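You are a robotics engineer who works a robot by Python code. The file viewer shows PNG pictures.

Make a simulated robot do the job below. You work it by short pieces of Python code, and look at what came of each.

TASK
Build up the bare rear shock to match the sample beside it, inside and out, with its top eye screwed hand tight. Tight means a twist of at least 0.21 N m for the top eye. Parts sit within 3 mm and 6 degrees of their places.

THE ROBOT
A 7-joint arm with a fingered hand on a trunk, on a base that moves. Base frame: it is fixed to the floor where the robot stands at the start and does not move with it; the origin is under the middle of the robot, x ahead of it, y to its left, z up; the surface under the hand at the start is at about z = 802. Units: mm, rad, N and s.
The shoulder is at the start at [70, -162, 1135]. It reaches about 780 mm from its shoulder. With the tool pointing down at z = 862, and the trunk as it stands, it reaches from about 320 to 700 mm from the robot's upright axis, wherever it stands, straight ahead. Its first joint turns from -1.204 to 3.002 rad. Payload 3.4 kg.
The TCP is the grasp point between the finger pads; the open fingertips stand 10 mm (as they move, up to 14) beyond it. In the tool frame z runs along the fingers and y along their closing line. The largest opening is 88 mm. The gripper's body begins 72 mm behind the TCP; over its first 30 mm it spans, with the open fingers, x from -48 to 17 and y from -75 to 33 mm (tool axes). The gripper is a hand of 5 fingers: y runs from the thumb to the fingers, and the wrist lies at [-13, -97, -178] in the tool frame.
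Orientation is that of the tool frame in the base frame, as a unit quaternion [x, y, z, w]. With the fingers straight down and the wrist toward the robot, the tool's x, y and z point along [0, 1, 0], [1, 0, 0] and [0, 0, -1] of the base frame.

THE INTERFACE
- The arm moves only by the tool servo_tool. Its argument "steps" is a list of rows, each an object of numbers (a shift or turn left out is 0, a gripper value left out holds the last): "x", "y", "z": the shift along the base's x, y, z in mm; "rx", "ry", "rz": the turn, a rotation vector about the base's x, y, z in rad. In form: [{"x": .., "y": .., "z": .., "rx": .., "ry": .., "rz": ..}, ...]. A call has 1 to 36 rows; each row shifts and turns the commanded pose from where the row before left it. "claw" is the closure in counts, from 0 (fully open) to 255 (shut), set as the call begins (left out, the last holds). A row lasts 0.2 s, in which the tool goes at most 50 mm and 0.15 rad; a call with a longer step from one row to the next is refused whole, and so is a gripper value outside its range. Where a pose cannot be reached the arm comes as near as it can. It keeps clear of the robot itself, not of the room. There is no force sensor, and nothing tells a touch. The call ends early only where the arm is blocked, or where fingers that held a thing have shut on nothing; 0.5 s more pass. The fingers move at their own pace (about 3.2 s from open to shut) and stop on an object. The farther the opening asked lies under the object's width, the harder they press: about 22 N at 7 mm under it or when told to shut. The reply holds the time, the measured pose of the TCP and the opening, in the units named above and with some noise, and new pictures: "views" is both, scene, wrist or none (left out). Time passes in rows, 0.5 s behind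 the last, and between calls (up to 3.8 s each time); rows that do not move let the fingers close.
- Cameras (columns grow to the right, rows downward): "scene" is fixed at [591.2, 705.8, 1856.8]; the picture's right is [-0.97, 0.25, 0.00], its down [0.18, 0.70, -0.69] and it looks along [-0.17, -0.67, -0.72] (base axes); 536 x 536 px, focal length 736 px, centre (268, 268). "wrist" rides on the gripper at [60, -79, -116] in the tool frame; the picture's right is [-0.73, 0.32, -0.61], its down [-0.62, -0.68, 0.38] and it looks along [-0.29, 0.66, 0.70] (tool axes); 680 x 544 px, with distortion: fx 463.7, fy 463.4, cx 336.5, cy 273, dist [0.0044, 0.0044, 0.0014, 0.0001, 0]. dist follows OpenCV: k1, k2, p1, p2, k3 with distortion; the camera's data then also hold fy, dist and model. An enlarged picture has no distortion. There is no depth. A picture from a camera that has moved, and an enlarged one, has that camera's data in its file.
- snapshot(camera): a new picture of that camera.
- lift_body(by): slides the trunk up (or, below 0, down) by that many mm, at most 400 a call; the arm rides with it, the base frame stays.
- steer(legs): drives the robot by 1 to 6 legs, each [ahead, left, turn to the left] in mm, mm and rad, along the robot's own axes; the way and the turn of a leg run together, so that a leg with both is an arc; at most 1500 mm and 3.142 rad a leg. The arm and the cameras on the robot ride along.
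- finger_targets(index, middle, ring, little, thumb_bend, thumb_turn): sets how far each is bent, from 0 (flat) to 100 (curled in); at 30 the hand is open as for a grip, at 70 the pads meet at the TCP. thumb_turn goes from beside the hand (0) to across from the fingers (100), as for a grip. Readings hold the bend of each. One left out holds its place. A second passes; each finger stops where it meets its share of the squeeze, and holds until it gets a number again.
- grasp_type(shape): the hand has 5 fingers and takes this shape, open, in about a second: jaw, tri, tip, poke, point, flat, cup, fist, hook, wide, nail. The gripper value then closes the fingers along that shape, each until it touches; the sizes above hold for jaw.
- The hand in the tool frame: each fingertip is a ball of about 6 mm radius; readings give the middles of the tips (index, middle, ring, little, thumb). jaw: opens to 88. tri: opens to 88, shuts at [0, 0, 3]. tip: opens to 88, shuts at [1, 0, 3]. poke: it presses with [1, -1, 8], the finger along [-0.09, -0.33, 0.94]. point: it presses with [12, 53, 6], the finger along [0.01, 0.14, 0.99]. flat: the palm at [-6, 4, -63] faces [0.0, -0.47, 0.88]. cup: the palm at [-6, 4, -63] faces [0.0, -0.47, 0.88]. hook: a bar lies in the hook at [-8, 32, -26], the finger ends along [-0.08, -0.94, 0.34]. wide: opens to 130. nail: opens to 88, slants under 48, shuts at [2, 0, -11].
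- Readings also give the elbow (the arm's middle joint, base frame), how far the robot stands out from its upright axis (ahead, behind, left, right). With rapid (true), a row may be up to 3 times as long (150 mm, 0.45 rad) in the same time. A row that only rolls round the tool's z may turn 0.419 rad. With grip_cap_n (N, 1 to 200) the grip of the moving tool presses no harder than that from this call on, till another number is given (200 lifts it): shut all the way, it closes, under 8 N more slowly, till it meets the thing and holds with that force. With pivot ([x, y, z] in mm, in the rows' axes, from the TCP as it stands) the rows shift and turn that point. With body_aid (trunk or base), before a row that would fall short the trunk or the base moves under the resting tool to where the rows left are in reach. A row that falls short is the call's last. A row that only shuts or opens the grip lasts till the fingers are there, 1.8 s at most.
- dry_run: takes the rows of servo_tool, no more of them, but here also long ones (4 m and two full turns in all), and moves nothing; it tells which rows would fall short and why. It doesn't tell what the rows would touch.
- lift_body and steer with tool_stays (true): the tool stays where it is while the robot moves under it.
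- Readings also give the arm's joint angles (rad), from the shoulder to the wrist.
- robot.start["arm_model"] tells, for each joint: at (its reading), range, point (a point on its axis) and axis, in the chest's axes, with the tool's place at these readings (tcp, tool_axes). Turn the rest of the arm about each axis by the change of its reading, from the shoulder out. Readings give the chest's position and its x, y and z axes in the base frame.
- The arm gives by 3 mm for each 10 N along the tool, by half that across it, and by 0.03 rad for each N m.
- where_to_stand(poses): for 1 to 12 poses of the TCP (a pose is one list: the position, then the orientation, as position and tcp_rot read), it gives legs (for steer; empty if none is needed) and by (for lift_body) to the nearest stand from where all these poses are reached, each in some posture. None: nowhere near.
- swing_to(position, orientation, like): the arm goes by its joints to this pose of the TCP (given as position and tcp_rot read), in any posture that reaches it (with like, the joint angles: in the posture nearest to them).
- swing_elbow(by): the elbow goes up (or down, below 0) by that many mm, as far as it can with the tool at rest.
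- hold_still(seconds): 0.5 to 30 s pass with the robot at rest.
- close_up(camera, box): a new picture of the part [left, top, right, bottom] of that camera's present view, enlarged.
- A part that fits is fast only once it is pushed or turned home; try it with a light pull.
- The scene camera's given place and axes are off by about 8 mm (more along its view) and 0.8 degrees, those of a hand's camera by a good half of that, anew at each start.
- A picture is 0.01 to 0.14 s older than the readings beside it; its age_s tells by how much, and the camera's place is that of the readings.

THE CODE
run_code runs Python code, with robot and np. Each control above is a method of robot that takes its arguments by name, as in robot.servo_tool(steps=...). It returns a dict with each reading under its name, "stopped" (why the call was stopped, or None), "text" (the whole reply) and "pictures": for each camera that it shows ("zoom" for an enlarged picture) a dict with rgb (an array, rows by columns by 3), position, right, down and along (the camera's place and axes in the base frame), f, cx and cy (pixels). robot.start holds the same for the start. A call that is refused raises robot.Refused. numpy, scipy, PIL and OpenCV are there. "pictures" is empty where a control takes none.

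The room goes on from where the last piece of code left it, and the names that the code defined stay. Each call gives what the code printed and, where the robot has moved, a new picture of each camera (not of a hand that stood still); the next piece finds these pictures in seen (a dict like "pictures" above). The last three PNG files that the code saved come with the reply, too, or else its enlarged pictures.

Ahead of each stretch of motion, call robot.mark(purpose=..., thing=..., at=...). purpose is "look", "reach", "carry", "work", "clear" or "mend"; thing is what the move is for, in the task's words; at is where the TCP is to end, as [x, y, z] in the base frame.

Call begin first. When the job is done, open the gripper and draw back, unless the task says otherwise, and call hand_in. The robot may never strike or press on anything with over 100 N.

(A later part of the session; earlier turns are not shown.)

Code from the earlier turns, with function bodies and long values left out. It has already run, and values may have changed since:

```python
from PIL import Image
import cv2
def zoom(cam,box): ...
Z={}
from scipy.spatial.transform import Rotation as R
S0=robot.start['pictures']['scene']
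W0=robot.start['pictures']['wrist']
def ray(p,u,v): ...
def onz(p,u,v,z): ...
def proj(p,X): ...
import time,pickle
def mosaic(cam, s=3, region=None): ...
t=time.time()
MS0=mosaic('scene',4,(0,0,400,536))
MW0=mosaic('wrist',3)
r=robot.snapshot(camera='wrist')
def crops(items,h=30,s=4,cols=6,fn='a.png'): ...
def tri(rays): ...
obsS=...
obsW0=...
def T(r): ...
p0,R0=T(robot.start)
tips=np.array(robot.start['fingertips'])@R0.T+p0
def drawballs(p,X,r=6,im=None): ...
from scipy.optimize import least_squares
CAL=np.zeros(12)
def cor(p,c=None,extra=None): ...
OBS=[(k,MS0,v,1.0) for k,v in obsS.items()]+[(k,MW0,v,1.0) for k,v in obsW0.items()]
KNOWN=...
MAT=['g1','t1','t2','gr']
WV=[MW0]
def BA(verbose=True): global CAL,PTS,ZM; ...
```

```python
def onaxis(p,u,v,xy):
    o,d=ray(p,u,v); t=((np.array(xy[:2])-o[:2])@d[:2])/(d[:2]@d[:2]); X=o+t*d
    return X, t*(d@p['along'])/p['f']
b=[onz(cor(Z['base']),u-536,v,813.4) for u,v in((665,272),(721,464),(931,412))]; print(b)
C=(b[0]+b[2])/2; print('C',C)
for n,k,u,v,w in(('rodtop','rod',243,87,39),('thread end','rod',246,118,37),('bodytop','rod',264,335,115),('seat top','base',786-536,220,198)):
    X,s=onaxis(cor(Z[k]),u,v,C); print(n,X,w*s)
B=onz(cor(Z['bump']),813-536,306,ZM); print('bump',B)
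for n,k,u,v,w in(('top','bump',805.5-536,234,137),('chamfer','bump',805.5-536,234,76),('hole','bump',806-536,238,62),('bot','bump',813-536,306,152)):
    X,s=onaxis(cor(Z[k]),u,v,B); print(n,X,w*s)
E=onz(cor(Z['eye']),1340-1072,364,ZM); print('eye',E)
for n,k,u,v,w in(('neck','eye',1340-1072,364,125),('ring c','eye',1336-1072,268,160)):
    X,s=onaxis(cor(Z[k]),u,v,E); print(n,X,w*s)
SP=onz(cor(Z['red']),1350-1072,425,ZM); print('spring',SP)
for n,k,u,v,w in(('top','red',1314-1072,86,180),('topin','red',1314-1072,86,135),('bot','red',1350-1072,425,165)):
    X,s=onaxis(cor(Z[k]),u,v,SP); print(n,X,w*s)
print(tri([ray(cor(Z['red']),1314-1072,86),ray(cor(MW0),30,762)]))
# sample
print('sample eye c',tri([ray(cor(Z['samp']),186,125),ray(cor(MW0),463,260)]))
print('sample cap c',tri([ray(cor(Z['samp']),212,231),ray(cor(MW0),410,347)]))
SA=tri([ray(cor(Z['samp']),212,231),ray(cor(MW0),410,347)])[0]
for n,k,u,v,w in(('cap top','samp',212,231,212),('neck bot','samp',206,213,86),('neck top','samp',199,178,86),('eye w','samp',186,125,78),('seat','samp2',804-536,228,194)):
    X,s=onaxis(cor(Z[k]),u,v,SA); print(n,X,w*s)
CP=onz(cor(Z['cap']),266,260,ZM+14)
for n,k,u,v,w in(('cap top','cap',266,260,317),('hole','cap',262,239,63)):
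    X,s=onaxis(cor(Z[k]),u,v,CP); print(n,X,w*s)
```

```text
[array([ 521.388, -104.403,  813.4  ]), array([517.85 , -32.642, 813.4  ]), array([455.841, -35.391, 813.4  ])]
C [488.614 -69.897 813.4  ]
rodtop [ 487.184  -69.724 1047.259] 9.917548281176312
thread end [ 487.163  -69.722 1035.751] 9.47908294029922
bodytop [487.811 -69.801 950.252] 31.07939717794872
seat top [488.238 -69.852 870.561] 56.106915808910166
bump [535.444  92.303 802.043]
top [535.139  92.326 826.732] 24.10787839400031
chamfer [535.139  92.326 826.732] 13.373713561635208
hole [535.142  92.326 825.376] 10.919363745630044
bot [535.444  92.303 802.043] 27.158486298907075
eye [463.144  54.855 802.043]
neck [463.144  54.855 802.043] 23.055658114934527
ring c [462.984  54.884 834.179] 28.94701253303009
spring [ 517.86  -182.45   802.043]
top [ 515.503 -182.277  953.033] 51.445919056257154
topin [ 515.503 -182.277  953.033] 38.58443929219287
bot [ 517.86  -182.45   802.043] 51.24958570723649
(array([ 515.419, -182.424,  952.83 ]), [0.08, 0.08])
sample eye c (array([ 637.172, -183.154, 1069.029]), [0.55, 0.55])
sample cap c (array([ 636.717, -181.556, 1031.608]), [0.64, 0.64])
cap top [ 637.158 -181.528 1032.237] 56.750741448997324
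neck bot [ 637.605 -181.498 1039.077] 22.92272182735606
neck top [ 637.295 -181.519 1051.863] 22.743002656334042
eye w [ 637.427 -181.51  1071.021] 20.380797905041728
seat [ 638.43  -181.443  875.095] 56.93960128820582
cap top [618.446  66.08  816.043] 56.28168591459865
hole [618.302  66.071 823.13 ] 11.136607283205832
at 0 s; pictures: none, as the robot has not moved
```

```python
RD=np.array([[0,1,0],[1,0,0],[0,0,-1]],float).T
def Rz(a): return R.from_rotvec([0,0,a]).as_matrix()
def yawR(deg): return Rz(np.radians(deg))@RD
def row(dp,rv): return dict(x=float(dp[0]),y=float(dp[1]),z=float(dp[2]),rx=float(rv[0]),ry=float(rv[1]),rz=float(rv[2]))
def rows_between(poses):
    return [row(b[0]-a[0],R.from_matrix(b[1]@a[1].T).as_rotvec()) for a,b in zip(poses[:-1],poses[1:])]
A=np.array
for sgn in(1,-1):
    ps=[(p0,R0)]+[(A([488,-70,1072.]),yawR(sgn*a)) for a in range(0,200,15)]
    r=robot.dry_run(steps=rows_between(ps)); print(sgn,r['text'])
for nm,P in(('bump',[535,92,822]),('cap',[618,66,815]),('eye',[463,55,838]),('spring',[516,-182,945]),('high',[488,-70,1210])):
    for y in(-30,0,30,60):
        ps=[(p0,R0),(A(P)+[0,0,100.],yawR(y)),(A(P),yawR(y))]
        print(nm,y,robot.dry_run(steps=rows_between(ps))['text'])
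```

```text
4, -0.506, 0.0] rad about the base axes; with body_aid the robot looks for a place from which the rows are in reach)
fingertips at the last pose, as now bent (base frame): [[440.0, -62.0, 1070.0], [443.0, -48.0, 1069.0], [447.0, -34.0, 1072.0], [452.0, -22.0, 1088.0], [537.0, -82.0, 1071.0]]
bump -30 would fall short: row 1, 2 (row 1: joint 2, 6 at its end (1 is at the shoulder); short by 222.0 mm and 0.227 rad; another posture of the arm reaches the last pose; with body_aid the robot looks for a place from which the rows are in reach)
fingertips at the last pose, as now bent (base frame): [[581.0, 72.0, 820.0], [575.0, 60.0, 819.0], [568.0, 48.0, 822.0], [560.0, 37.0, 838.0], [493.0, 118.0, 821.0]]
bump 0 would fall short: row 1, 2 (row 1: joint 1, 2 at its end (1 is at the shoulder); short by 178.0 mm and 0.0 rad; another posture of the arm reaches the last pose; with body_aid the robot looks for a place from which the rows are in reach)
fingertips at the last pose, as now bent (base frame): [[585.0, 98.0, 820.0], [586.0, 84.0, 819.0], [586.0, 70.0, 822.0], [584.0, 57.0, 838.0], [486.0, 93.0, 821.0]]
bump 30 would fall short: row 1, 2 (row 1: joint 1, 2 at its end (1 is at the shoulder); short by 146.0 mm and 0.14 rad; another posture of the arm reaches the last pose; with body_aid the robot looks for a place from which the rows are in reach)
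fingertips at the last pose, as now bent (base frame): [[576.0, 121.0, 820.0], [584.0, 110.0, 819.0], [591.0, 98.0, 822.0], [596.0, 86.0, 838.0], [493.0, 68.0, 821.0]]
bump 60 would fall short: row 1, 2 (row 1: joint 1, 2 at its end (1 is at the shoulder); short by 129.0 mm and 0.262 rad; another posture of the arm reaches the last pose; with body_aid the robot looks for a place from which the rows are in reach)
fingertips at the last pose, as now bent (base frame): [[556.0, 138.0, 820.0], [569.0, 131.0, 819.0], [581.0, 124.0, 822.0], [591.0, 116.0, 838.0], [511.0, 49.0, 821.0]]
cap -30 would fall short: row 1, 2 (row 1: joint 1, 2, 6 at its end (1 is at the shoulder); short by 220.0 mm and 0.227 rad; another posture of the arm reaches the last pose; with body_aid the robot looks for a place from which the rows are in reach)
fingertips at the last pose, as now bent (base frame): [[664.0, 46.0, 813.0], [658.0, 34.0, 812.0], [651.0, 22.0, 815.0], [643.0, 11.0, 831.0], [576.0, 92.0, 814.0]]
cap 0 would fall short: row 1, 2 (row 1: joint 1, 2 at its end (1 is at the shoulder); short by 188.0 mm and 0.0 rad; another posture of the arm reaches the last pose; with body_aid the robot looks for a place from which the rows are in reach)
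fingertips at the last pose, as now bent (base frame): [[668.0, 72.0, 813.0], [669.0, 58.0, 812.0], [669.0, 44.0, 815.0], [667.0, 31.0, 831.0], [569.0, 67.0, 814.0]]
cap 30 would fall short: row 1, 2 (row 1: joint 1, 2 at its end (1 is at the shoulder); short by 164.0 mm and 0.157 rad; another posture of the arm reaches the last pose; with body_aid the robot looks for a place from which the rows are in reach)
fingertips at the last pose, as now bent (base frame): [[659.0, 95.0, 813.0], [667.0, 84.0, 812.0], [674.0, 72.0, 815.0], [679.0, 60.0, 831.0], [576.0, 42.0, 814.0]]
cap 60 would fall short: row 1, 2 (row 1: joint 1, 2 at its end (1 is at the shoulder); short by 156.0 mm and 0.297 rad; another posture of the arm reaches the last pose; with body_aid the robot looks for a place from which the rows are in reach)
fingertips at the last pose, as now bent (base frame): [[639.0, 112.0, 813.0], [652.0, 105.0, 812.0], [664.0, 98.0, 815.0], [674.0, 90.0, 831.0], [594.0, 23.0, 814.0]]
eye -30 would fall short: row 1, 2 (row 1: joint 2, 6 at its end (1 is at the shoulder); short by 176.0 mm and 0.192 rad; another posture of the arm reaches the last pose; with body_aid the robot looks for a place from which the rows are in reach)
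fingertips at the last pose, as now bent (base frame): [[509.0, 35.0, 836.0], [503.0, 23.0, 835.0], [496.0, 11.0, 838.0], [488.0, 0.0, 854.0], [421.0, 81.0, 837.0]]
eye 0 would fall short: row 1, 2 (row 1: joint 1, 2 at its end (1 is at the shoulder); short by 120.0 mm and 0.0 rad; another posture of the arm reaches the last pose; with body_aid the robot looks for a place from which the rows are in reach)
fingertips at the last pose, as now bent (base frame): [[513.0, 61.0, 836.0], [514.0, 47.0, 835.0], [514.0, 33.0, 838.0], [512.0, 20.0, 854.0], [414.0, 56.0, 837.0]]
eye 30 would fall short: row 1, 2 (row 1: joint 1, 2 at its end (1 is at the shoulder); short by 82.0 mm and 0.087 rad; another posture of the arm reaches the last pose; with body_aid the robot looks for a place from which the rows are in reach)
fingertips at the last pose, as now bent (base frame): [[504.0, 84.0, 836.0], [512.0, 73.0, 835.0], [519.0, 61.0, 838.0], [524.0, 49.0, 854.0], [421.0, 31.0, 837.0]]
eye 60 would fall short: row 1, 2 (row 1: joint 1, 2 at its end (1 is at the shoulder); short by 59.0 mm and 0.122 rad; another posture of the arm reaches the last pose; with body_aid the robot looks for a place from which the rows are in reach)
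fingertips at the last pose, as now bent (base frame): [[484.0, 101.0, 836.0], [497.0, 94.0, 835.0], [509.0, 87.0, 838.0], [519.0, 79.0, 854.0], [439.0, 12.0, 837.0]]
spring -30 every row is in reach
fingertips at the last pose, as now bent (base frame): [[562.0, -202.0, 943.0], [556.0, -214.0, 942.0], [549.0, -226.0, 945.0], [541.0, -237.0, 961.0], [474.0, -156.0, 944.0]]
spring 0 every row is in reach
fingertips at the last pose, as now bent (base frame): [[566.0, -176.0, 943.0], [567.0, -190.0, 942.0], [567.0, -204.0, 945.0], [565.0, -217.0, 961.0], [467.0, -181.0, 944.0]]
spring 30 every row is in reach
fingertips at the last pose, as now bent (base frame): [[557.0, -153.0, 943.0], [565.0, -164.0, 942.0], [572.0, -176.0, 945.0], [577.0, -188.0, 961.0], [474.0, -206.0, 944.0]]
spring 60 would fall short: row 1, 2 (row 1: joint 1, 7 at its end (1 is at the shoulder); short by 115.0 mm and 0.506 rad; another posture of the arm reaches the last pose; with body_aid the robot looks for a place from which the rows are in reach)
fingertips at the last pose, as now bent (base frame): [[537.0, -136.0, 943.0], [550.0, -143.0, 942.0], [562.0, -150.0, 945.0], [572.0, -158.0, 961.0], [492.0, -225.0, 944.0]]
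high -30 would fall short: row 1, 2 (row 1: joint 2, 6 at its end (1 is at the shoulder); short by 110.0 mm and 0.209 rad; another posture of the arm reaches the last pose; with body_aid the robot looks for a place from which the rows are in reach)
fingertips at the last pose, as now bent (base frame): [[534.0, -90.0, 1208.0], [528.0, -102.0, 1207.0], [521.0, -114.0, 1210.0], [513.0, -125.0, 1226.0], [446.0, -44.0, 1209.0]]
high 0 would fall short: row 1, 2 (row 1: joint 2, 6 at its end (1 is at the shoulder); short by 63.0 mm and 0.0 rad; another posture of the arm reaches the last pose; with body_aid the robot looks for a place from which the rows are in reach)
fingertips at the last pose, as now bent (base frame): [[538.0, -64.0, 1208.0], [539.0, -78.0, 1207.0], [539.0, -92.0, 1210.0], [537.0, -105.0, 1226.0], [439.0, -69.0, 1209.0]]
high 30 would fall short: row 1 (row 1: joint 2, 6 at its end (1 is at the shoulder); short by 25.0 mm and 0.035 rad; another posture of the arm reaches the last pose; with body_aid the robot looks for a place from which the rows are in reach)
fingertips at the last pose, as now bent (base frame): [[529.0, -41.0, 1208.0], [537.0, -52.0, 1207.0], [544.0, -64.0, 1210.0], [549.0, -76.0, 1226.0], [446.0, -94.0, 1209.0]]
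high 60 would fall short: row 1, 2 (row 1: joint 6, 7 at its end (1 is at the shoulder); short by 123.0 mm and 0.489 rad; another posture of the arm reaches the last pose; with body_aid the robot looks for a place from which the rows are in reach)
fingertips at the last pose, as now bent (base frame): [[509.0, -24.0, 1208.0], [522.0, -31.0, 1207.0], [534.0, -38.0, 1210.0], [544.0, -46.0, 1226.0], [464.0, -113.0, 1209.0]]
at 0 s; pictures: scene, wrist
```

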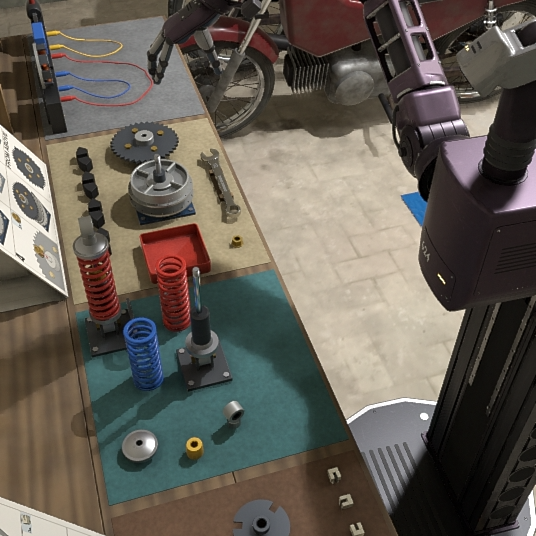

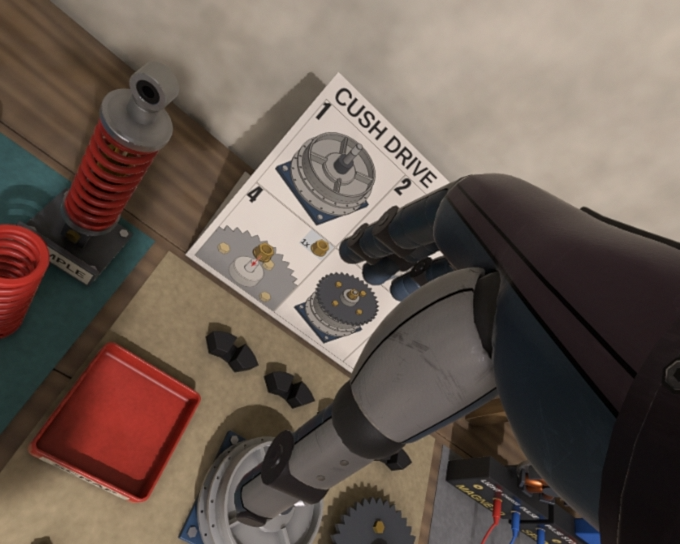

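```python
AM=robot.start['arm_model']; q0=A(AM['at']); QR=A(AM['range']); JP=A(AM['point']); JA=A(AM['axis']); JA=JA/np.linalg.norm(JA,axis=1)[:,None]
TC=A(AM['tcp']); TA=R.from_matrix(A(AM['tool_axes']).T).as_matrix()
def rod(a,t):
    K=A([[0,-a[2],a[1]],[a[2],0,-a[0]],[-a[1],a[0],0]]); return np.eye(3)+np.sin(t)*K+(1-np.cos(t))*K@K
def fk(q):
    Rm=np.eye(3);t=np.zeros(3);P=[];Ax=[]
    for i in range(7):
        P.append(Rm@JP[i]+t);Ax.append(Rm@JA[i])
        Ri=rod(JA[i],q[i]-q0[i]); t=t+Rm@(JP[i]-Ri@JP[i]); Rm=Rm@Ri
    return Rm@TC+t,Rm@TA,A(P),A(Ax)
def ik(p,Rt,q,it=80,lim=True,center=0.0):
    q=q.copy()
    for k in range(it):
        x,Rm,P,Ax=fk(q)
        e=np.concatenate([(p-x)/300,R.from_matrix(Rt@Rm.T).as_rotvec()])
        n=np.linalg.norm(e)
        if n<1e-4 and (center==0 or k>it-10): break
        J=np.vstack([np.cross(Ax,x-P).T/300,Ax.T])
        Ji=J.T@np.linalg.inv(J@J.T+1e-3*np.eye(6))
        dq=Ji@(e*min(1,0.4/max(n,1e-9)))
        if center and k<it-10:
            g=np.exp(-(q-QR[:,0])/0.2)-np.exp(-(QR[:,1]-q)/0.2)
            dq+=center*(np.eye(7)-np.linalg.pinv(J)@J)@g
        q+=dq
        if lim:q=np.clip(q,QR[:,0],QR[:,1])
    return q,n
def margin(q): return np.minimum(q-QR[:,0],QR[:,1]-q)
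rng=np.random.default_rng(0)
def sols(P,Rt,chest,n=25):
    out=[]
    for i in range(n):
        q,e=ik(A(P,float)-chest,Rt,rng.uniform(QR[:,0],QR[:,1]),center=0.3)
        if e<1e-3 and not any(np.abs(q-o).max()<0.5 for o in out): out.append(q)
    return sorted(out,key=lambda q:-margin(q).min())
print(fk(np.zeros(7)))
ch=A([0,-2.7,1135.3])
for nm,P in(('bump',[535,92,822]),('cap',[618,66,815]),('rod',[488,-70,1072]),('high',[488,-70,1210])):
    for y in(0,45,90):
        for q in sols(P,yawR(y),ch): print(nm,y,q,round(margin(q).min(),2),(fk(q)[2][3]+ch).round())
```

```text
(array([  40.251, -148.299, -769.976]), array([[-0.   ,  0.799, -0.602],
       [ 1.   , -0.001, -0.002],
       [-0.002, -0.602, -0.799]]), array([[  69.8  ,  -92.7  ,    0.2  ],
       [  69.798, -159.2  ,    0.4  ],
       [  69.888, -159.379,  -92.314],
       [  98.404, -159.776, -308.545],
       [  69.908, -160.013, -392.072],
       [  69.923, -160.413, -569.579],
       [  69.91 , -160.53 , -624.559]]), array([[ 0.   , -1.   ,  0.002],
       [-1.   ,  0.   , -0.   ],
       [ 0.   , -0.002, -1.   ],
       [-0.   , -1.   ,  0.002],
       [ 0.   , -0.002, -1.   ],
       [-0.   , -1.   ,  0.002],
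       [ 0.   , -0.002, -1.   ]]))
bump 0 [ 1.602  0.01  -2.11   1.478 -2.225  1.073 -1.326] 0.34 [ 379. -141. 1131.]
bump 0 [ 1.581  0.022 -2.08   1.478  0.899 -1.095  1.797] 0.32 [ 379. -144. 1125.]
bump 45 [ 1.413  0.252 -1.819  1.467  1.021 -0.723  0.709] 0.65 [ 371. -212. 1081.]
bump 45 [ 1.496  0.226 -1.948  1.467 -2.087  0.637 -2.353] 0.62 [ 375. -205. 1102.]
bump 45 [ 0.642 -0.08  -0.546  1.467 -2.753  1.407  3.002] 0.0 [ 273. -123.  904.]
bump 90 [ 1.354  0.174 -1.693  1.062 -1.174  0.856  2.24 ] 0.56 [ 371. -188. 1066.]
bump 90 [ 1.309  0.177 -1.601  1.062  1.873 -0.905 -0.878] 0.51 [ 368. -189. 1055.]
cap 0 [ 1.423  0.035 -1.88   1.069  0.913 -0.985  1.37 ] 0.43 [ 375. -146. 1081.]
cap 0 [ 1.472  0.017 -1.981  1.069 -2.16   0.936 -1.728] 0.42 [ 376. -141. 1094.]
cap 0 [ 1.122  0.04  -1.291  1.069  0.502 -1.216  1.07 ] 0.2 [ 352. -147. 1008.]
cap 0 [ 0.738 -0.371 -0.219  1.07   2.788  1.267 -2.764] 0.03 [283. -45. 943.]
cap 45 [ 1.258  0.156 -1.506  0.974  1.268 -0.764  0.063] 0.56 [ 365. -182. 1042.]
cap 45 [ 0.916 -0.033 -0.632  0.975 -2.501  1.142  2.881] 0.12 [ 328. -135.  966.]
rod 0 [ 2.363  0.564 -2.142  2.036 -1.685  1.074 -1.675] 0.34 [ 273. -306. 1320.]
rod 0 [ 2.362  0.564 -2.141  2.036  1.456 -1.075  1.466] 0.34 [ 273. -306. 1320.]
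rod 0 [-0.822  2.556  1.057  2.037  1.437 -1.123  1.46 ] 0.01 [ 278. -312. 1310.]
rod 0 [-0.821  2.556  1.056  2.037 -1.704  1.123 -1.682] 0.01 [ 278. -312. 1310.]
rod 45 [ 2.087  0.795 -1.848  1.915  1.731 -0.931  0.352] 0.48 [ 279. -363. 1246.]
rod 45 [ 2.047  0.803 -1.795  1.915 -1.433  0.964 -2.784] 0.22 [ 281. -365. 1238.]
rod 45 [-0.894  2.393  1.073  1.916 -1.305  0.791 -2.829] 0.17 [ 268. -354. 1278.]
rod 45 [-0.837  2.418  0.993  1.916  1.885 -0.736  0.289] 0.15 [ 264. -348. 1290.]
rod 90 [ 2.106  0.671 -2.005  1.565 -0.65   1.066  2.207] 0.35 [ 298. -334. 1257.]
rod 90 [ 2.009  0.699 -1.849  1.565  2.375 -1.127 -0.854] 0.29 [ 303. -340. 1237.]
rod 90 [-1.     2.484  1.079  1.565  2.54  -1.045 -0.967] 0.08 [ 296. -331. 1265.]
rod 90 [-0.937  2.515  0.972  1.566 -0.507  1.009  2.106] 0.05 [ 292. -324. 1279.]
high 0 [ 2.622  0.487 -2.128  1.722 -1.246  1.182 -2.071] 0.23 [ 224. -285. 1375.]
high 0 [ 2.621  0.488 -2.126  1.723  1.895 -1.183  1.072] 0.23 [ 224. -285. 1375.]
high 45 [ 2.424  0.656 -1.938  1.604  2.167 -1.1    0.105] 0.31 [ 249. -329. 1326.]
high 45 [-0.701  2.491  1.177  1.604  2.186 -1.086  0.094] 0.08 [ 247. -328. 1329.]
high 45 [ 2.714  0.481 -2.44   1.604 -0.507  0.862  2.936] 0.07 [ 207. -288. 1384.]
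high 45 [ 2.249  0.689 -1.67   1.604 -1.144  1.243 -2.95 ] 0.05 [ 271. -336. 1295.]
high 90 [ 2.391  0.497 -2.142  1.23  -0.334  1.36   2.126] 0.05 [ 274. -288. 1332.]
at 0 s; pictures: none, as the robot has not moved
```

```python
def yrange(P,chest,qs,y0,m=0.08,Rt0=None):
    f=(lambda y:yawR(y)) if Rt0 is None else (lambda y:Rz(np.radians(y))@Rt0)
    q,e=ik(A(P,float)-chest,f(y0),qs,center=0.3)
    if e>1e-3: return None
    out=[]
    for s in(-1,1):
        qq=q.copy();y=y0
        while abs(y-y0)<300:
            q2,e=ik(A(P,float)-chest,f(y+s*5),qq,it=25,center=0.2)
            if e>1e-3 or margin(q2).min()<m or q2[3]<0.35:break
            qq=q2;y+=s*5
        out.append(y)
    return out
qB=A([2.087,0.795,-1.848,1.915,1.731,-0.931,0.352])
t=time.time()
for bx in(0,):
  for by in(0,100,200):
    for dz in(0,100,200,300):
        ch=A([bx,by,1135.+dz])
        print(bx,by,dz,'rod',yrange([488,-70,1072],ch,qB,30),'cur',yrange([488,-70,1072],ch,q0,-10),'| cap',yrange([618,66,812],ch,qB,15),'bump',yrange([535,92,820],ch,qB,20),'eye',yrange([463,55,835],ch,qB,20),'spr',yrange([516,-182,945],ch,qB,10),'high',yrange([488,-70,1210],ch,qB,20))
print(time.time()-t)
# eye face direction
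p=cor(Z['eye'])
print(onz(p,1364-1072,303,834),onz(p,1336-1072,268,834))
```

```text
0 0 0 rod [-60, 105] cur None | cap [-40, 75] bump [-45, 115] eye [-60, 145] spr [-65, 105] high [-30, 80]
0 0 100 rod [-75, 125] cur None | cap [-20, 50] bump [-45, 100] eye [-40, 145] spr [-75, 115] high [-55, 100]
0 0 200 rod [-80, 135] cur None | cap None bump [-20, 60] eye [-40, 115] spr [-90, 115] high [-70, 115]
0 0 300 rod [-75, 140] cur None | cap None bump None eye [-20, 65] spr [-100, 90] high [-80, 130]
0 100 0 rod [-55, 95] cur [-25, 35] | cap [-60, 80] bump [-60, 120] eye [-85, 150] spr [-55, 90] high [-25, 65]
0 100 100 rod [-65, 110] cur [-25, 35] | cap [-50, 60] bump [-60, 110] eye [-55, 150] spr [-70, 95] high [-45, 85]
0 100 200 rod [-75, 125] cur [-10, -10] | cap None bump [-55, 75] eye [-20, 130] spr [-100, 95] high [-60, 105]
0 100 300 rod [-75, 130] cur None | cap None bump None eye [-55, 75] spr [-115, 70] high [-70, 120]
0 200 0 rod [-30, 75] cur [-50, 20] | cap [-70, 80] bump [-75, 120] eye [-85, 140] spr [-60, 70] high [-5, 40]
0 200 100 rod [-40, 90] cur [-60, 25] | cap [-70, 60] bump [-80, 110] eye [-40, 145] spr [-85, 75] high [-25, 70]
0 200 200 rod [-55, 105] cur [-50, 60] | cap None bump [-80, 75] eye [-35, 130] spr [-110, 65] high [-40, 85]
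0 200 300 rod [-80, 110] cur None | cap None bump None eye [-80, 70] spr [-105, 35] high [-50, 100]
9.177138566970825
[459.708  63.203 834.   ] [462.964  54.771 834.   ]
at 0 s; pictures: none, as the robot has not moved
```

```python
ch=A([0,-2.7,1235.3])
for P,y in(([455,-170,1250],10),([450,-150,1200],15),([520,60,1100],30)):
    q,e=ik(A(P,float)-ch,yawR(y),qB,center=0.3); print(P,y,q,e)
    for s in np.linspace(0,1,9):
        x,Rm,PP,_=fk(q0+(q-q0)*s); print('  ',(x+ch).round(),Rm[:,2].round(2),(PP[3]+ch).round())
Wt={k:R0.T@W0[k] for k in('right','down','along')}; Wt['position']=R0.T@(W0['position']-p0)
def wcam(P,Rt):
    d={k:Rt@Wt[k] for k in('right','down','along')}; d['position']=A(P)+Rt@Wt['position']; d.update(f=W0['f'],cx=W0['cx'],cy=W0['cy'],tool=(A(P,float),Rt)); return cor(d)
things={'rod':[488,-70,1047],'base':[488,-70,810],'bump':[535,92,815],'cap':[618,66,815],'eye':[463,55,830],'red':[516,-182,952],'samp':[637,-182,1069],'g1':[697,-250,802]}
for P,y in(([455,-170,1250],10),([450,-150,1200],15),([440,-120,1200],15),([535,92,900],30)):
    print(P,{k:proj(wcam(P,yawR(y)),A(v))[0].round().tolist() for k,v in things.items()})
```

```text
[455, -170, 1250] 10 [ 2.549  0.947 -2.084  2.03   1.708 -1.187  0.862] 1.1765826591472565e-15
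   [ 440. -324. 1324.] [ 0. -0. -1.] [ 103. -408. 1422.]
   [ 436. -301. 1365.] [ 0.23  0.73 -0.64] [  58. -437. 1378.]
   [ 441. -316. 1433.] [0.38 0.9  0.19] [  43. -458. 1324.]
   [ 461. -364. 1469.] [0.46 0.4  0.79] [  59. -469. 1275.]
   [ 508. -387. 1450.] [ 0.66 -0.21  0.72] [  98. -471. 1248.]
   [ 560. -341. 1398.] [ 0.91 -0.37  0.17] [ 145. -463. 1249.]
   [ 573. -251. 1339.] [ 0.88 -0.17 -0.45] [ 185. -447. 1279.]
   [ 531. -182. 1285.] [ 0.49 -0.01 -0.87] [ 204. -425. 1332.]
   [ 455. -170. 1250.] [-0.  0. -1.] [ 193. -398. 1395.]
[450, -150, 1200] 15 [ 2.409  0.973 -2.048  2.151  1.573 -1.109  0.924] 1.3799193460598215e-15
   [ 440. -324. 1324.] [ 0. -0. -1.] [ 103. -408. 1422.]
   [ 436. -298. 1355.] [ 0.21  0.72 -0.67] [  60. -437. 1379.]
   [ 443. -303. 1413.] [0.37 0.92 0.13] [  45. -458. 1326.]
   [ 464. -340. 1446.] [0.48 0.47 0.74] [  59. -469. 1278.]
   [ 508. -356. 1428.] [ 0.7  -0.11  0.71] [  95. -471. 1248.]
   [ 555. -312. 1374.] [ 0.94 -0.29  0.18] [ 141. -464. 1243.]
   [ 564. -226. 1308.] [ 0.89 -0.12 -0.44] [ 183. -449. 1267.]
   [ 522. -159. 1245.] [ 0.5   0.02 -0.87] [ 209. -428. 1313.]
   [ 450. -150. 1200.] [ 0.  0. -1.] [ 210. -403. 1372.]
[520, 60, 1100] 30 [ 1.975  0.328 -1.95   1.76   1.331 -0.876  1.074] 6.507453891700597e-13
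   [ 440. -324. 1324.] [ 0. -0. -1.] [ 103. -408. 1422.]
   [ 448. -316. 1331.] [ 0.2   0.76 -0.62] [  73. -447. 1358.]
   [ 477. -327. 1358.] [0.38 0.9  0.2 ] [  77. -468. 1286.]
   [ 529. -343. 1358.] [0.54 0.42 0.73] [ 115. -469. 1224.]
   [ 598. -307. 1319.] [ 0.81 -0.06  0.58] [ 176. -450. 1188.]
   [ 648. -194. 1265.] [ 1.   -0.06  0.03] [ 246. -413. 1187.]
   [ 638.  -52. 1210.] [ 0.83  0.19 -0.53] [ 306. -362. 1219.]
   [ 580.   47. 1152.] [ 0.39  0.21 -0.9 ] [ 344. -302. 1276.]
   [ 520.   60. 1100.] [ 0.  0. -1.] [ 351. -236. 1344.]
[455, -170, 1250] {'rod': [62.0, 288.0], 'base': [15.0, 371.0], 'bump': [-67.0, 224.0], 'cap': [27.0, 205.0], 'eye': [-118.0, 288.0], 'red': [164.0, 400.0], 'samp': [307.0, 272.0], 'g1': [252.0, 355.0]}
[450, -150, 1200] {'rod': [125.0, 276.0], 'base': [52.0, 367.0], 'bump': [-16.0, 210.0], 'cap': [78.0, 199.0], 'eye': [-71.0, 271.0], 'red': [210.0, 408.0], 'samp': [371.0, 281.0], 'g1': [289.0, 369.0]}
[440, -120, 1200] {'rod': [170.0, 305.0], 'base': [83.0, 384.0], 'bump': [15.0, 230.0], 'cap': [103.0, 216.0], 'eye': [-34.0, 291.0], 'red': [242.0, 426.0], 'samp': [397.0, 302.0], 'g1': [307.0, 381.0]}
[535, 92, 900] {'rod': [6138.0, 5921.0], 'base': [300.0, 845.0], 'bump': [217.0, 398.0], 'cap': [352.0, 370.0], 'eye': [106.0, 596.0], 'red': [1078.0, 1592.0], 'samp': [1771.0, 1139.0], 'g1': [625.0, 737.0]}
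at 0 s; pictures: none, as the robot has not moved
```

```python
def show(r):
    global LAST
    LAST=r
    p,Rm=T(r); y=np.degrees(np.arctan2(Rm[1,1],Rm[0,1]))
    print('t',r.get('clock'),'pos',p,'yaw %.2f'%y,'z',Rm[:,2],'gap',r['finger_gap'],'stopped',r['stopped'],'\n q',r['joint angles'],'chest',r['chest position'],'\n bend',r['bend'],'tips',r['fingertips'])
    return r
robot.mark(purpose='reach',thing='yellow bump stop',at=[535,92,822])
r=show(robot.lift_body(by=100,tool_stays=True))
P1=A([465,-100,1195.]); R1=yawR(20)
q,e=ik(P1-A(r['chest position']),R1,qB,center=0.3); print(q,e)
try:
    r=show(robot.swing_to(position=P1.tolist(),orientation=R.from_matrix(R1).as_quat().tolist(),like=q.tolist())); print(r['text'])
except robot.Refused as ex: print('refused',ex)
```

```text
t 2.1 pos [ 440.  -326.6 1222.1] yaw -0.00 z [ 0.001  0.004 -1.   ] gap 87.6 stopped None 
 q [-0.031, 2.021, 0.293, 1.972, -1.388, 1.051, -2.573] chest [1.3, -2.9, 1234.9] 
 bend [30.0, 30.0, 30.0, 30.0, 30.0, 97.0] tips [[4.8, 48.9, 1.9], [-9.0, 50.6, 3.6], [-22.8, 50.2, 0.4], [-35.9, 48.6, -16.0], [-0.1, -50.0, 0.4]]
[ 2.344  0.82  -2.017  2.094  1.571 -1.032  0.95 ] 1.9077375855322053e-14
t 7.1 pos [ 464.2 -101.1 1193.4] yaw 20.11 z [-0.003  0.002 -1.   ] gap 87.7 stopped None 
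 q [2.342, 0.815, -2.018, 2.094, 1.569, -1.031, 0.951] chest [0.1, -2.1, 1235.9] 
 bend [30.0, 30.0, 30.0, 30.0, 30.0, 97.0] tips [[4.8, 48.9, 1.9], [-9.0, 50.6, 3.6], [-22.8, 50.2, 0.4], [-35.9, 48.6, -16.0], [-0.1, -50.0, 0.4]]
clock: 7.1
position: [464.2, -101.1, 1193.4]
tcp_rot: [0.573, 0.82, 0.0, -0.002]
finger_gap: 87.7
shape: jaw
bend: [30.0, 30.0, 30.0, 30.0, 30.0, 97.0]
fingertips: [[4.8, 48.9, 1.9], [-9.0, 50.6, 3.6], [-22.8, 50.2, 0.4], [-35.9, 48.6, -16.0], [-0.1, -50.0, 0.4]]
joint angles: [2.342, 0.815, -2.018, 2.094, 1.569, -1.031, 0.951]
elbow: [245.8, -369.0, 1387.1]
trunk travel left (down, up): [-722.0, 218.0]
robot x, y, heading: [-3.6, -3.0, -0.003]
stands out: [530.0, 261.0, 261.0, 441.0]
chest position: [0.1, -2.1, 1235.9]
chest axes: [[1.0, 0.0, -0.0006], [0.0, 1.0, 0.0016], [0.0006, -0.0016, 1.0]]
at 7 s; pictures: scene, wrist
```

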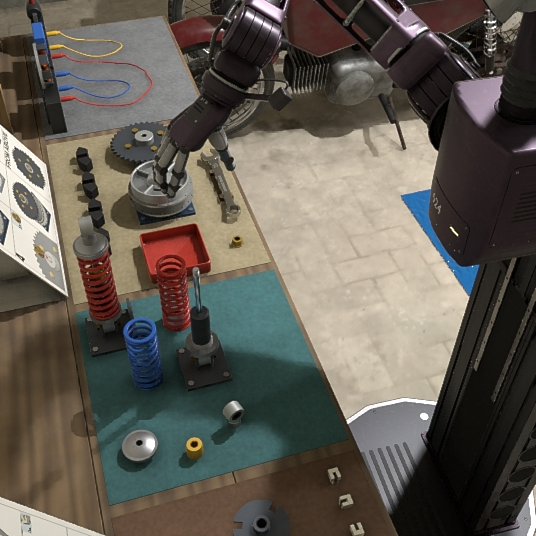

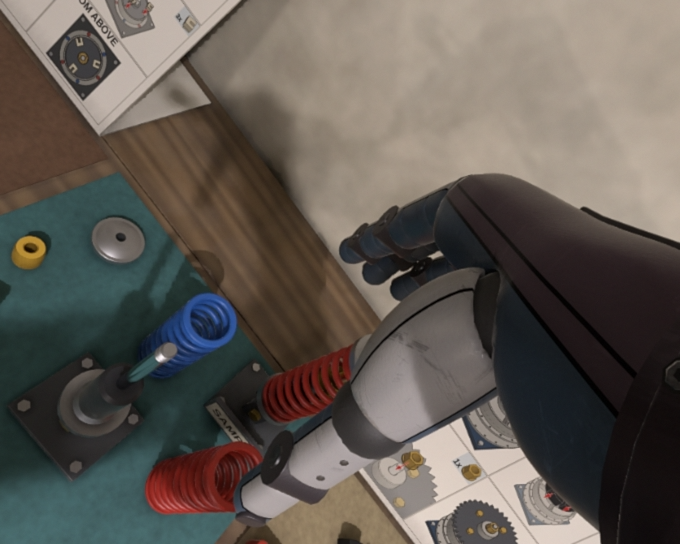

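```python
def toolof(p):
    Rc=np.stack([p[k] for k in('right','down','along')],1); Rw=np.stack([Wt[k] for k in('right','down','along')],1)
    Rt=R.from_matrix(Rc@Rw.T).as_matrix(); return (p['position']-Rt@Wt['position'],Rt)
MW1=mosaic('wrist',3,(0,100,400,544)); MW1['tool']=toolof(MW1); print(MW1['tool'],T(LAST))
r1=LAST
Image.fromarray(MW1['rgb'][400:,:1200]).save('a.png')
Z['hand1']=zoom('scene',[150,120,240,210])
p1,Rr1=MW1['tool']; tips1=A(LAST['fingertips'])@Rr1.T+p1
print(proj(cor(Z['hand1']),tips1))
Z['in1']=zoom('wrist',[255,325,375,421])
Image.fromarray(drawballs(cor(Z['hand1']),tips1)).save('b.png')
Image.fromarray(Z['in1']['rgb']).save('c.png')
```

```text
(array([ 463.231,  -99.989, 1194.374]), array([[-0.344,  0.939, -0.003],
       [ 0.939,  0.344,  0.001],
       [ 0.002, -0.003, -1.   ]])) (array([ 464.2, -101.1, 1193.4]), array([[-0.344,  0.939, -0.003],
       [ 0.939,  0.344,  0.002],
       [ 0.003, -0.002, -1.   ]]))
[[137.856 445.945]
 [102.66  422.346]
 [ 73.786 379.704]
 [ 45.247 293.039]
 [486.2   277.437]]
at 7 s; pictures: a.png, b.png, c.png
```

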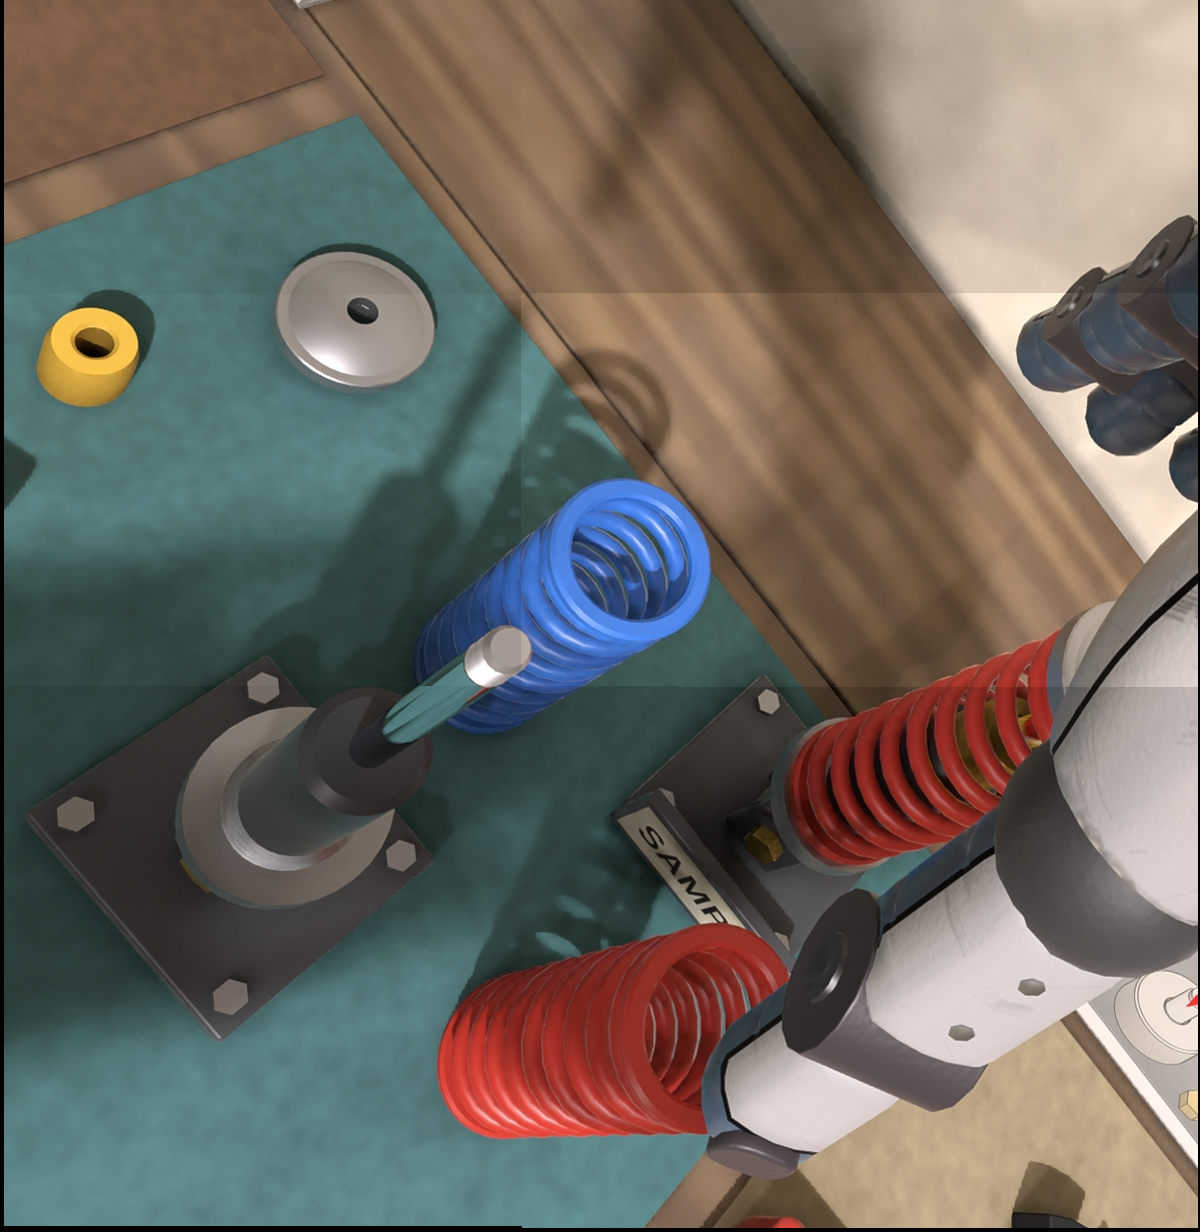

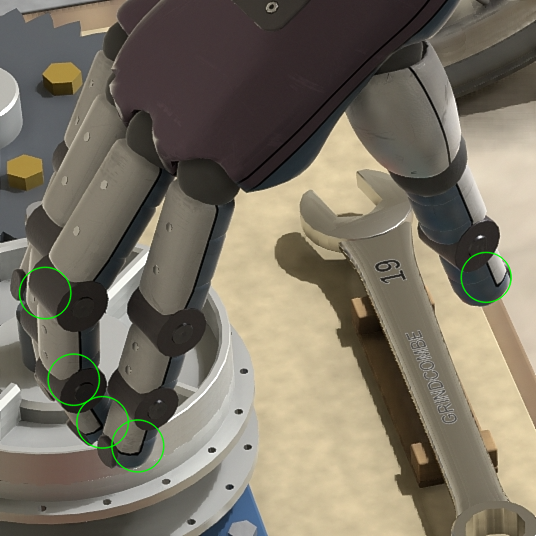

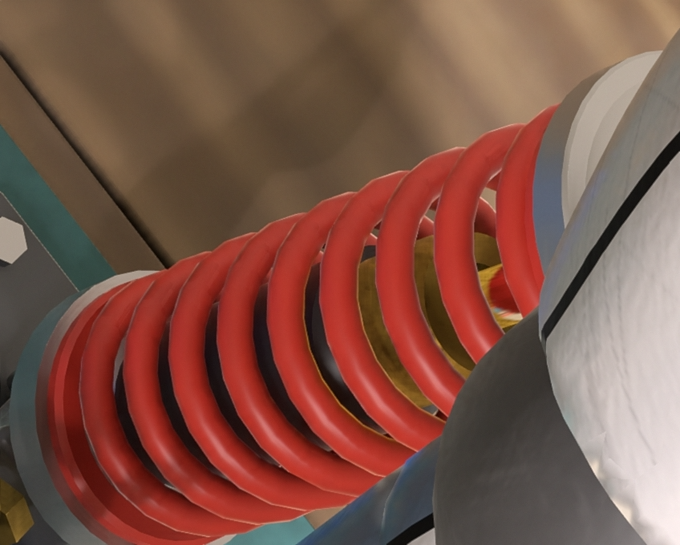

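```python
obsW1={'rod':(511,1048),'pb0':(401,1255.5),'pb1':(263.5,1087),'pb2':(76,1214),'pb3':(231,1396.5),'sb2':(768,1101.5),'bumptop':(95,741),'caphole':(362.5,711),'g2':(358,515.5),'blue':(631,960),'capc':(355.5,718)}
newS=[('rod',Z['rod'],(243,86)),('pb0',Z['base'],(665.5-536,271.5)),('pb1',Z['base'],(721-536,464)),('pb2',Z['base'],(931-536,412)),('sb2',MS0,(381,1396.5)),('bumptop',Z['bump'],(805.5-536,234)),('caphole',Z['cap'],(262,239)),('capc',Z['cap'],(266.5,259)),('blue',MS0,(560,1319)),('g2',MS0,(107.5*4,505*4))]
crops(newS+[(k,MW1,v) for k,v in obsW1.items()],h=40,s=3,cols=6)
```

```text
at 7 s; pictures: a.png
```

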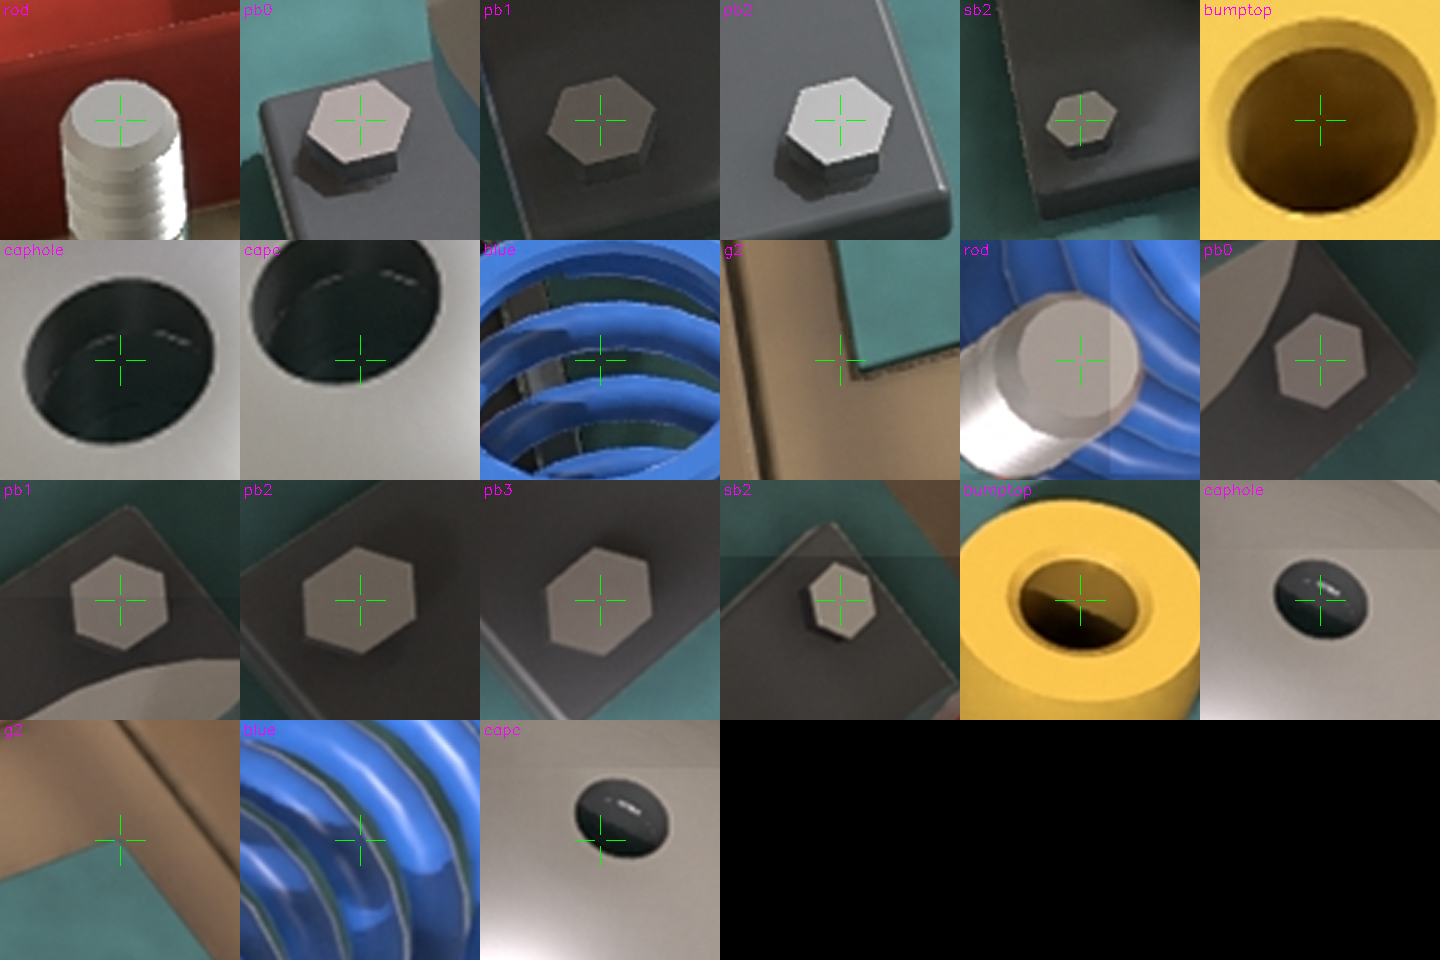

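```python
newS[0]=('rod',Z['rod'],(242.8,84)); newS[-1]=('g2',MS0,(436,2023))
obsW1.update(pb1=(263.3,1087.8),sb2=(768.7,1101.7),caphole=(362.8,710.6),g2=(358,516),rod=(510.7,1047.6)); del obsW1['pb3']
OBS+=[(k,p,v,1.0) for k,p,v in newS]+[(k,MW1,v,1.0) for k,v in obsW1.items()]
OBS+=[('redtop',Z['red'],(1314-1072,86),1.5),('redtop',MW0,(30,762),4)]
KNOWN+=[(Z['hand1'],tips1[0],(130,444),5),(Z['hand1'],tips1[4],(481,280),6)]
WV.append(MW1); MAT.append('g2')
def BA(verbose=True):
    global CAL,PTS,ZM
    names=sorted({o[0] for o in OBS})
    X0=[tri([ray(cor(p),*uv) for n,p,uv,s in OBS if n==k])[0] for k in names]
    nw=len(WV)
    def unpack(x): return x[:12],x[12],x[13:13+6*nw].reshape(-1,6),dict(zip(names,x[13+6*nw:].reshape(-1,3)))
    def res(x):
        c,zm,ex,P=unpack(x); cache={}
        def C(p):
            if id(p) not in cache:
                e=[ex[i] for i,w in enumerate(WV) if 'tool' in p and w['tool'] is p['tool']]
                cache[id(p)]=cor(p,c,e[0] if e else np.zeros(6))
            return cache[id(p)]
        r=[(proj(C(p),P[n])[0]-uv)/s for n,p,uv,s in OBS]
        r+=[(proj(cor(p,c,np.zeros(6)),X)[0]-uv)/s for p,X,uv,s in KNOWN]
        r+=[c[:3]/8,c[3:6]/0.012,c[6:9]/4,c[9:12]/0.007,[(zm-802)/4],[(P[k][2]-zm)/0.3 for k in MAT if k in P]]
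        r+=[(ex[:,:3]/0.5).ravel(),(ex[:,3:]/0.0015).ravel()]
        r+=[(P['rod'][:2]-(P['pb0']+P['pb2'])[:2]/2)/0.3,[(P[k][2]-P['pb0'][2])/0.2 for k in('pb1','pb2','sb1','sb2')]]
        return np.concatenate(r)
    s=least_squares(res,np.concatenate([CAL,[802],np.zeros(6*nw),np.ravel(X0)]),x_scale='jac')
    CAL,ZM,ex,PTS=unpack(s.x)
    for w,e in zip(WV,ex): w['extra']=e
    sd=np.sqrt(np.diag(np.linalg.inv(s.jac.T@s.jac)))
    if verbose:
        print('scene',CAL[:3],CAL[3:6]*1e3,'sd',sd[:3],sd[3:6]*1e3);print('wrist',CAL[6:9],CAL[9:]*1e3,'sd',sd[6:9],sd[9:12]*1e3);print('zm',ZM,sd[12],'cost',s.cost);print(ex*[1,1,1,1e3,1e3,1e3])
        for i,k in enumerate(names): print(k,PTS[k],sd[13+6*nw+3*i:][:3],[np.round(s.fun[2*j:2*j+2],1).tolist() for j,o in enumerate(OBS) if o[0]==k])
        print('known',s.fun[2*len(OBS):2*len(OBS)+2*len(KNOWN)])
BA()
```

```text
scene [-10.432  -3.222  -4.365] [ 4.132 10.326  0.849] sd [2.983 3.214 3.013] [1.628 1.67  2.95 ]
wrist [ 1.977 -6.561 -8.065] [10.054 -6.378  2.445] sd [0.832 0.94  0.947] [1.989 1.808 3.287]
zm 802.1573162767777 1.951461195266038 cost 13.963240193403426
[[-0.109 -0.037 -0.019 -0.347  0.573  0.029]
 [ 0.018 -0.183  0.385  0.148 -0.233 -0.18 ]]
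bb1 [ 536.627 -463.953  814.265] [1.257 1.641 2.024] [[-0.1, -0.1], [-0.1, 0.0]]
bb2 [ 435.223 -468.931  814.489] [1.195 1.59  2.096] [[-0.4, -0.1], [-0.2, 0.2]]
blue [582.199 -65.663 935.557] [1.014 0.966 1.546] [[0.9, 0.5], [0.8, -0.1]]
bumptop [531.263  93.304 826.726] [1.233 1.241 1.891] [[-0.1, -0.0], [-0.2, 0.0]]
capc [614.137  68.853 818.281] [1.343 1.271 1.955] [[0.7, 0.3], [1.4, -0.2]]
caphole [614.289  68.65  824.888] [1.338 1.267 1.927] [[-0.1, -0.1], [-0.3, 0.0]]
g1 [ 693.54  -247.108  802.203] [1.34  1.447 1.948] [[-0.4, 0.1], [-0.3, 0.4]]
g2 [673.621 150.252 802.072] [1.665 1.545 1.971] [[-0.3, -0.5], [-0.4, -0.4]]
gr [ 722.131 -805.807  802.103] [2.275 3.3   1.981] [[0.5, -0.3], [0.2, -0.5]]
pb0 [ 517.844 -102.859  814.19 ] [0.896 0.914 1.897] [[-0.2, 0.3], [-0.3, 0.4]]
pb1 [514.271 -31.107 814.201] [1.008 0.994 1.904] [[-0.1, 0.1], [-0.1, 0.1]]
pb2 [452.434 -34.332 814.198] [0.921 0.928 1.903] [[-0.5, -0.1], [-0.5, 0.2]]
redtop [ 512.964 -180.552  953.472] [0.844 1.2   1.537] [[0.2, 0.1], [0.3, -0.2]]
rod [ 485.03   -68.595 1048.313] [0.779 0.803 1.133] [[-0.3, 0.0], [-0.0, -0.0]]
sb1 [ 669.155 -214.557  814.162] [1.281 1.333 1.891] [[0.3, -0.2], [0.1, -0.4]]
sb2 [ 664.953 -143.23   814.164] [1.259 1.224 1.909] [[0.1, -0.4], [0.0, -0.3]]
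sh [ 703.492 -286.642  806.747] [1.379 1.522 1.969] [[0.2, 0.1], [0.2, -0.1]]
st [ 537.408 -687.824  839.3  ] [1.756 2.816 2.362] [[0.1, 0.1], [0.1, -0.1]]
t1 [ 695.079 -267.87   802.221] [1.351 1.475 1.949] [[-0.3, 0.3], [-0.1, 0.4]]
t2 [ 720.982 -784.893  802.189] [2.225 3.2   1.98 ] [[-0.3, 0.2], [-0.1, 0.3]]
known [ 0.24  -0.555 -0.062 -0.838 -0.258  0.47  -0.639 -0.147 -0.738 -0.042  0.399 -1.219  0.217 -0.361 -0.053 -0.664]
at 7 s; pictures: none, as the robot has not moved
```

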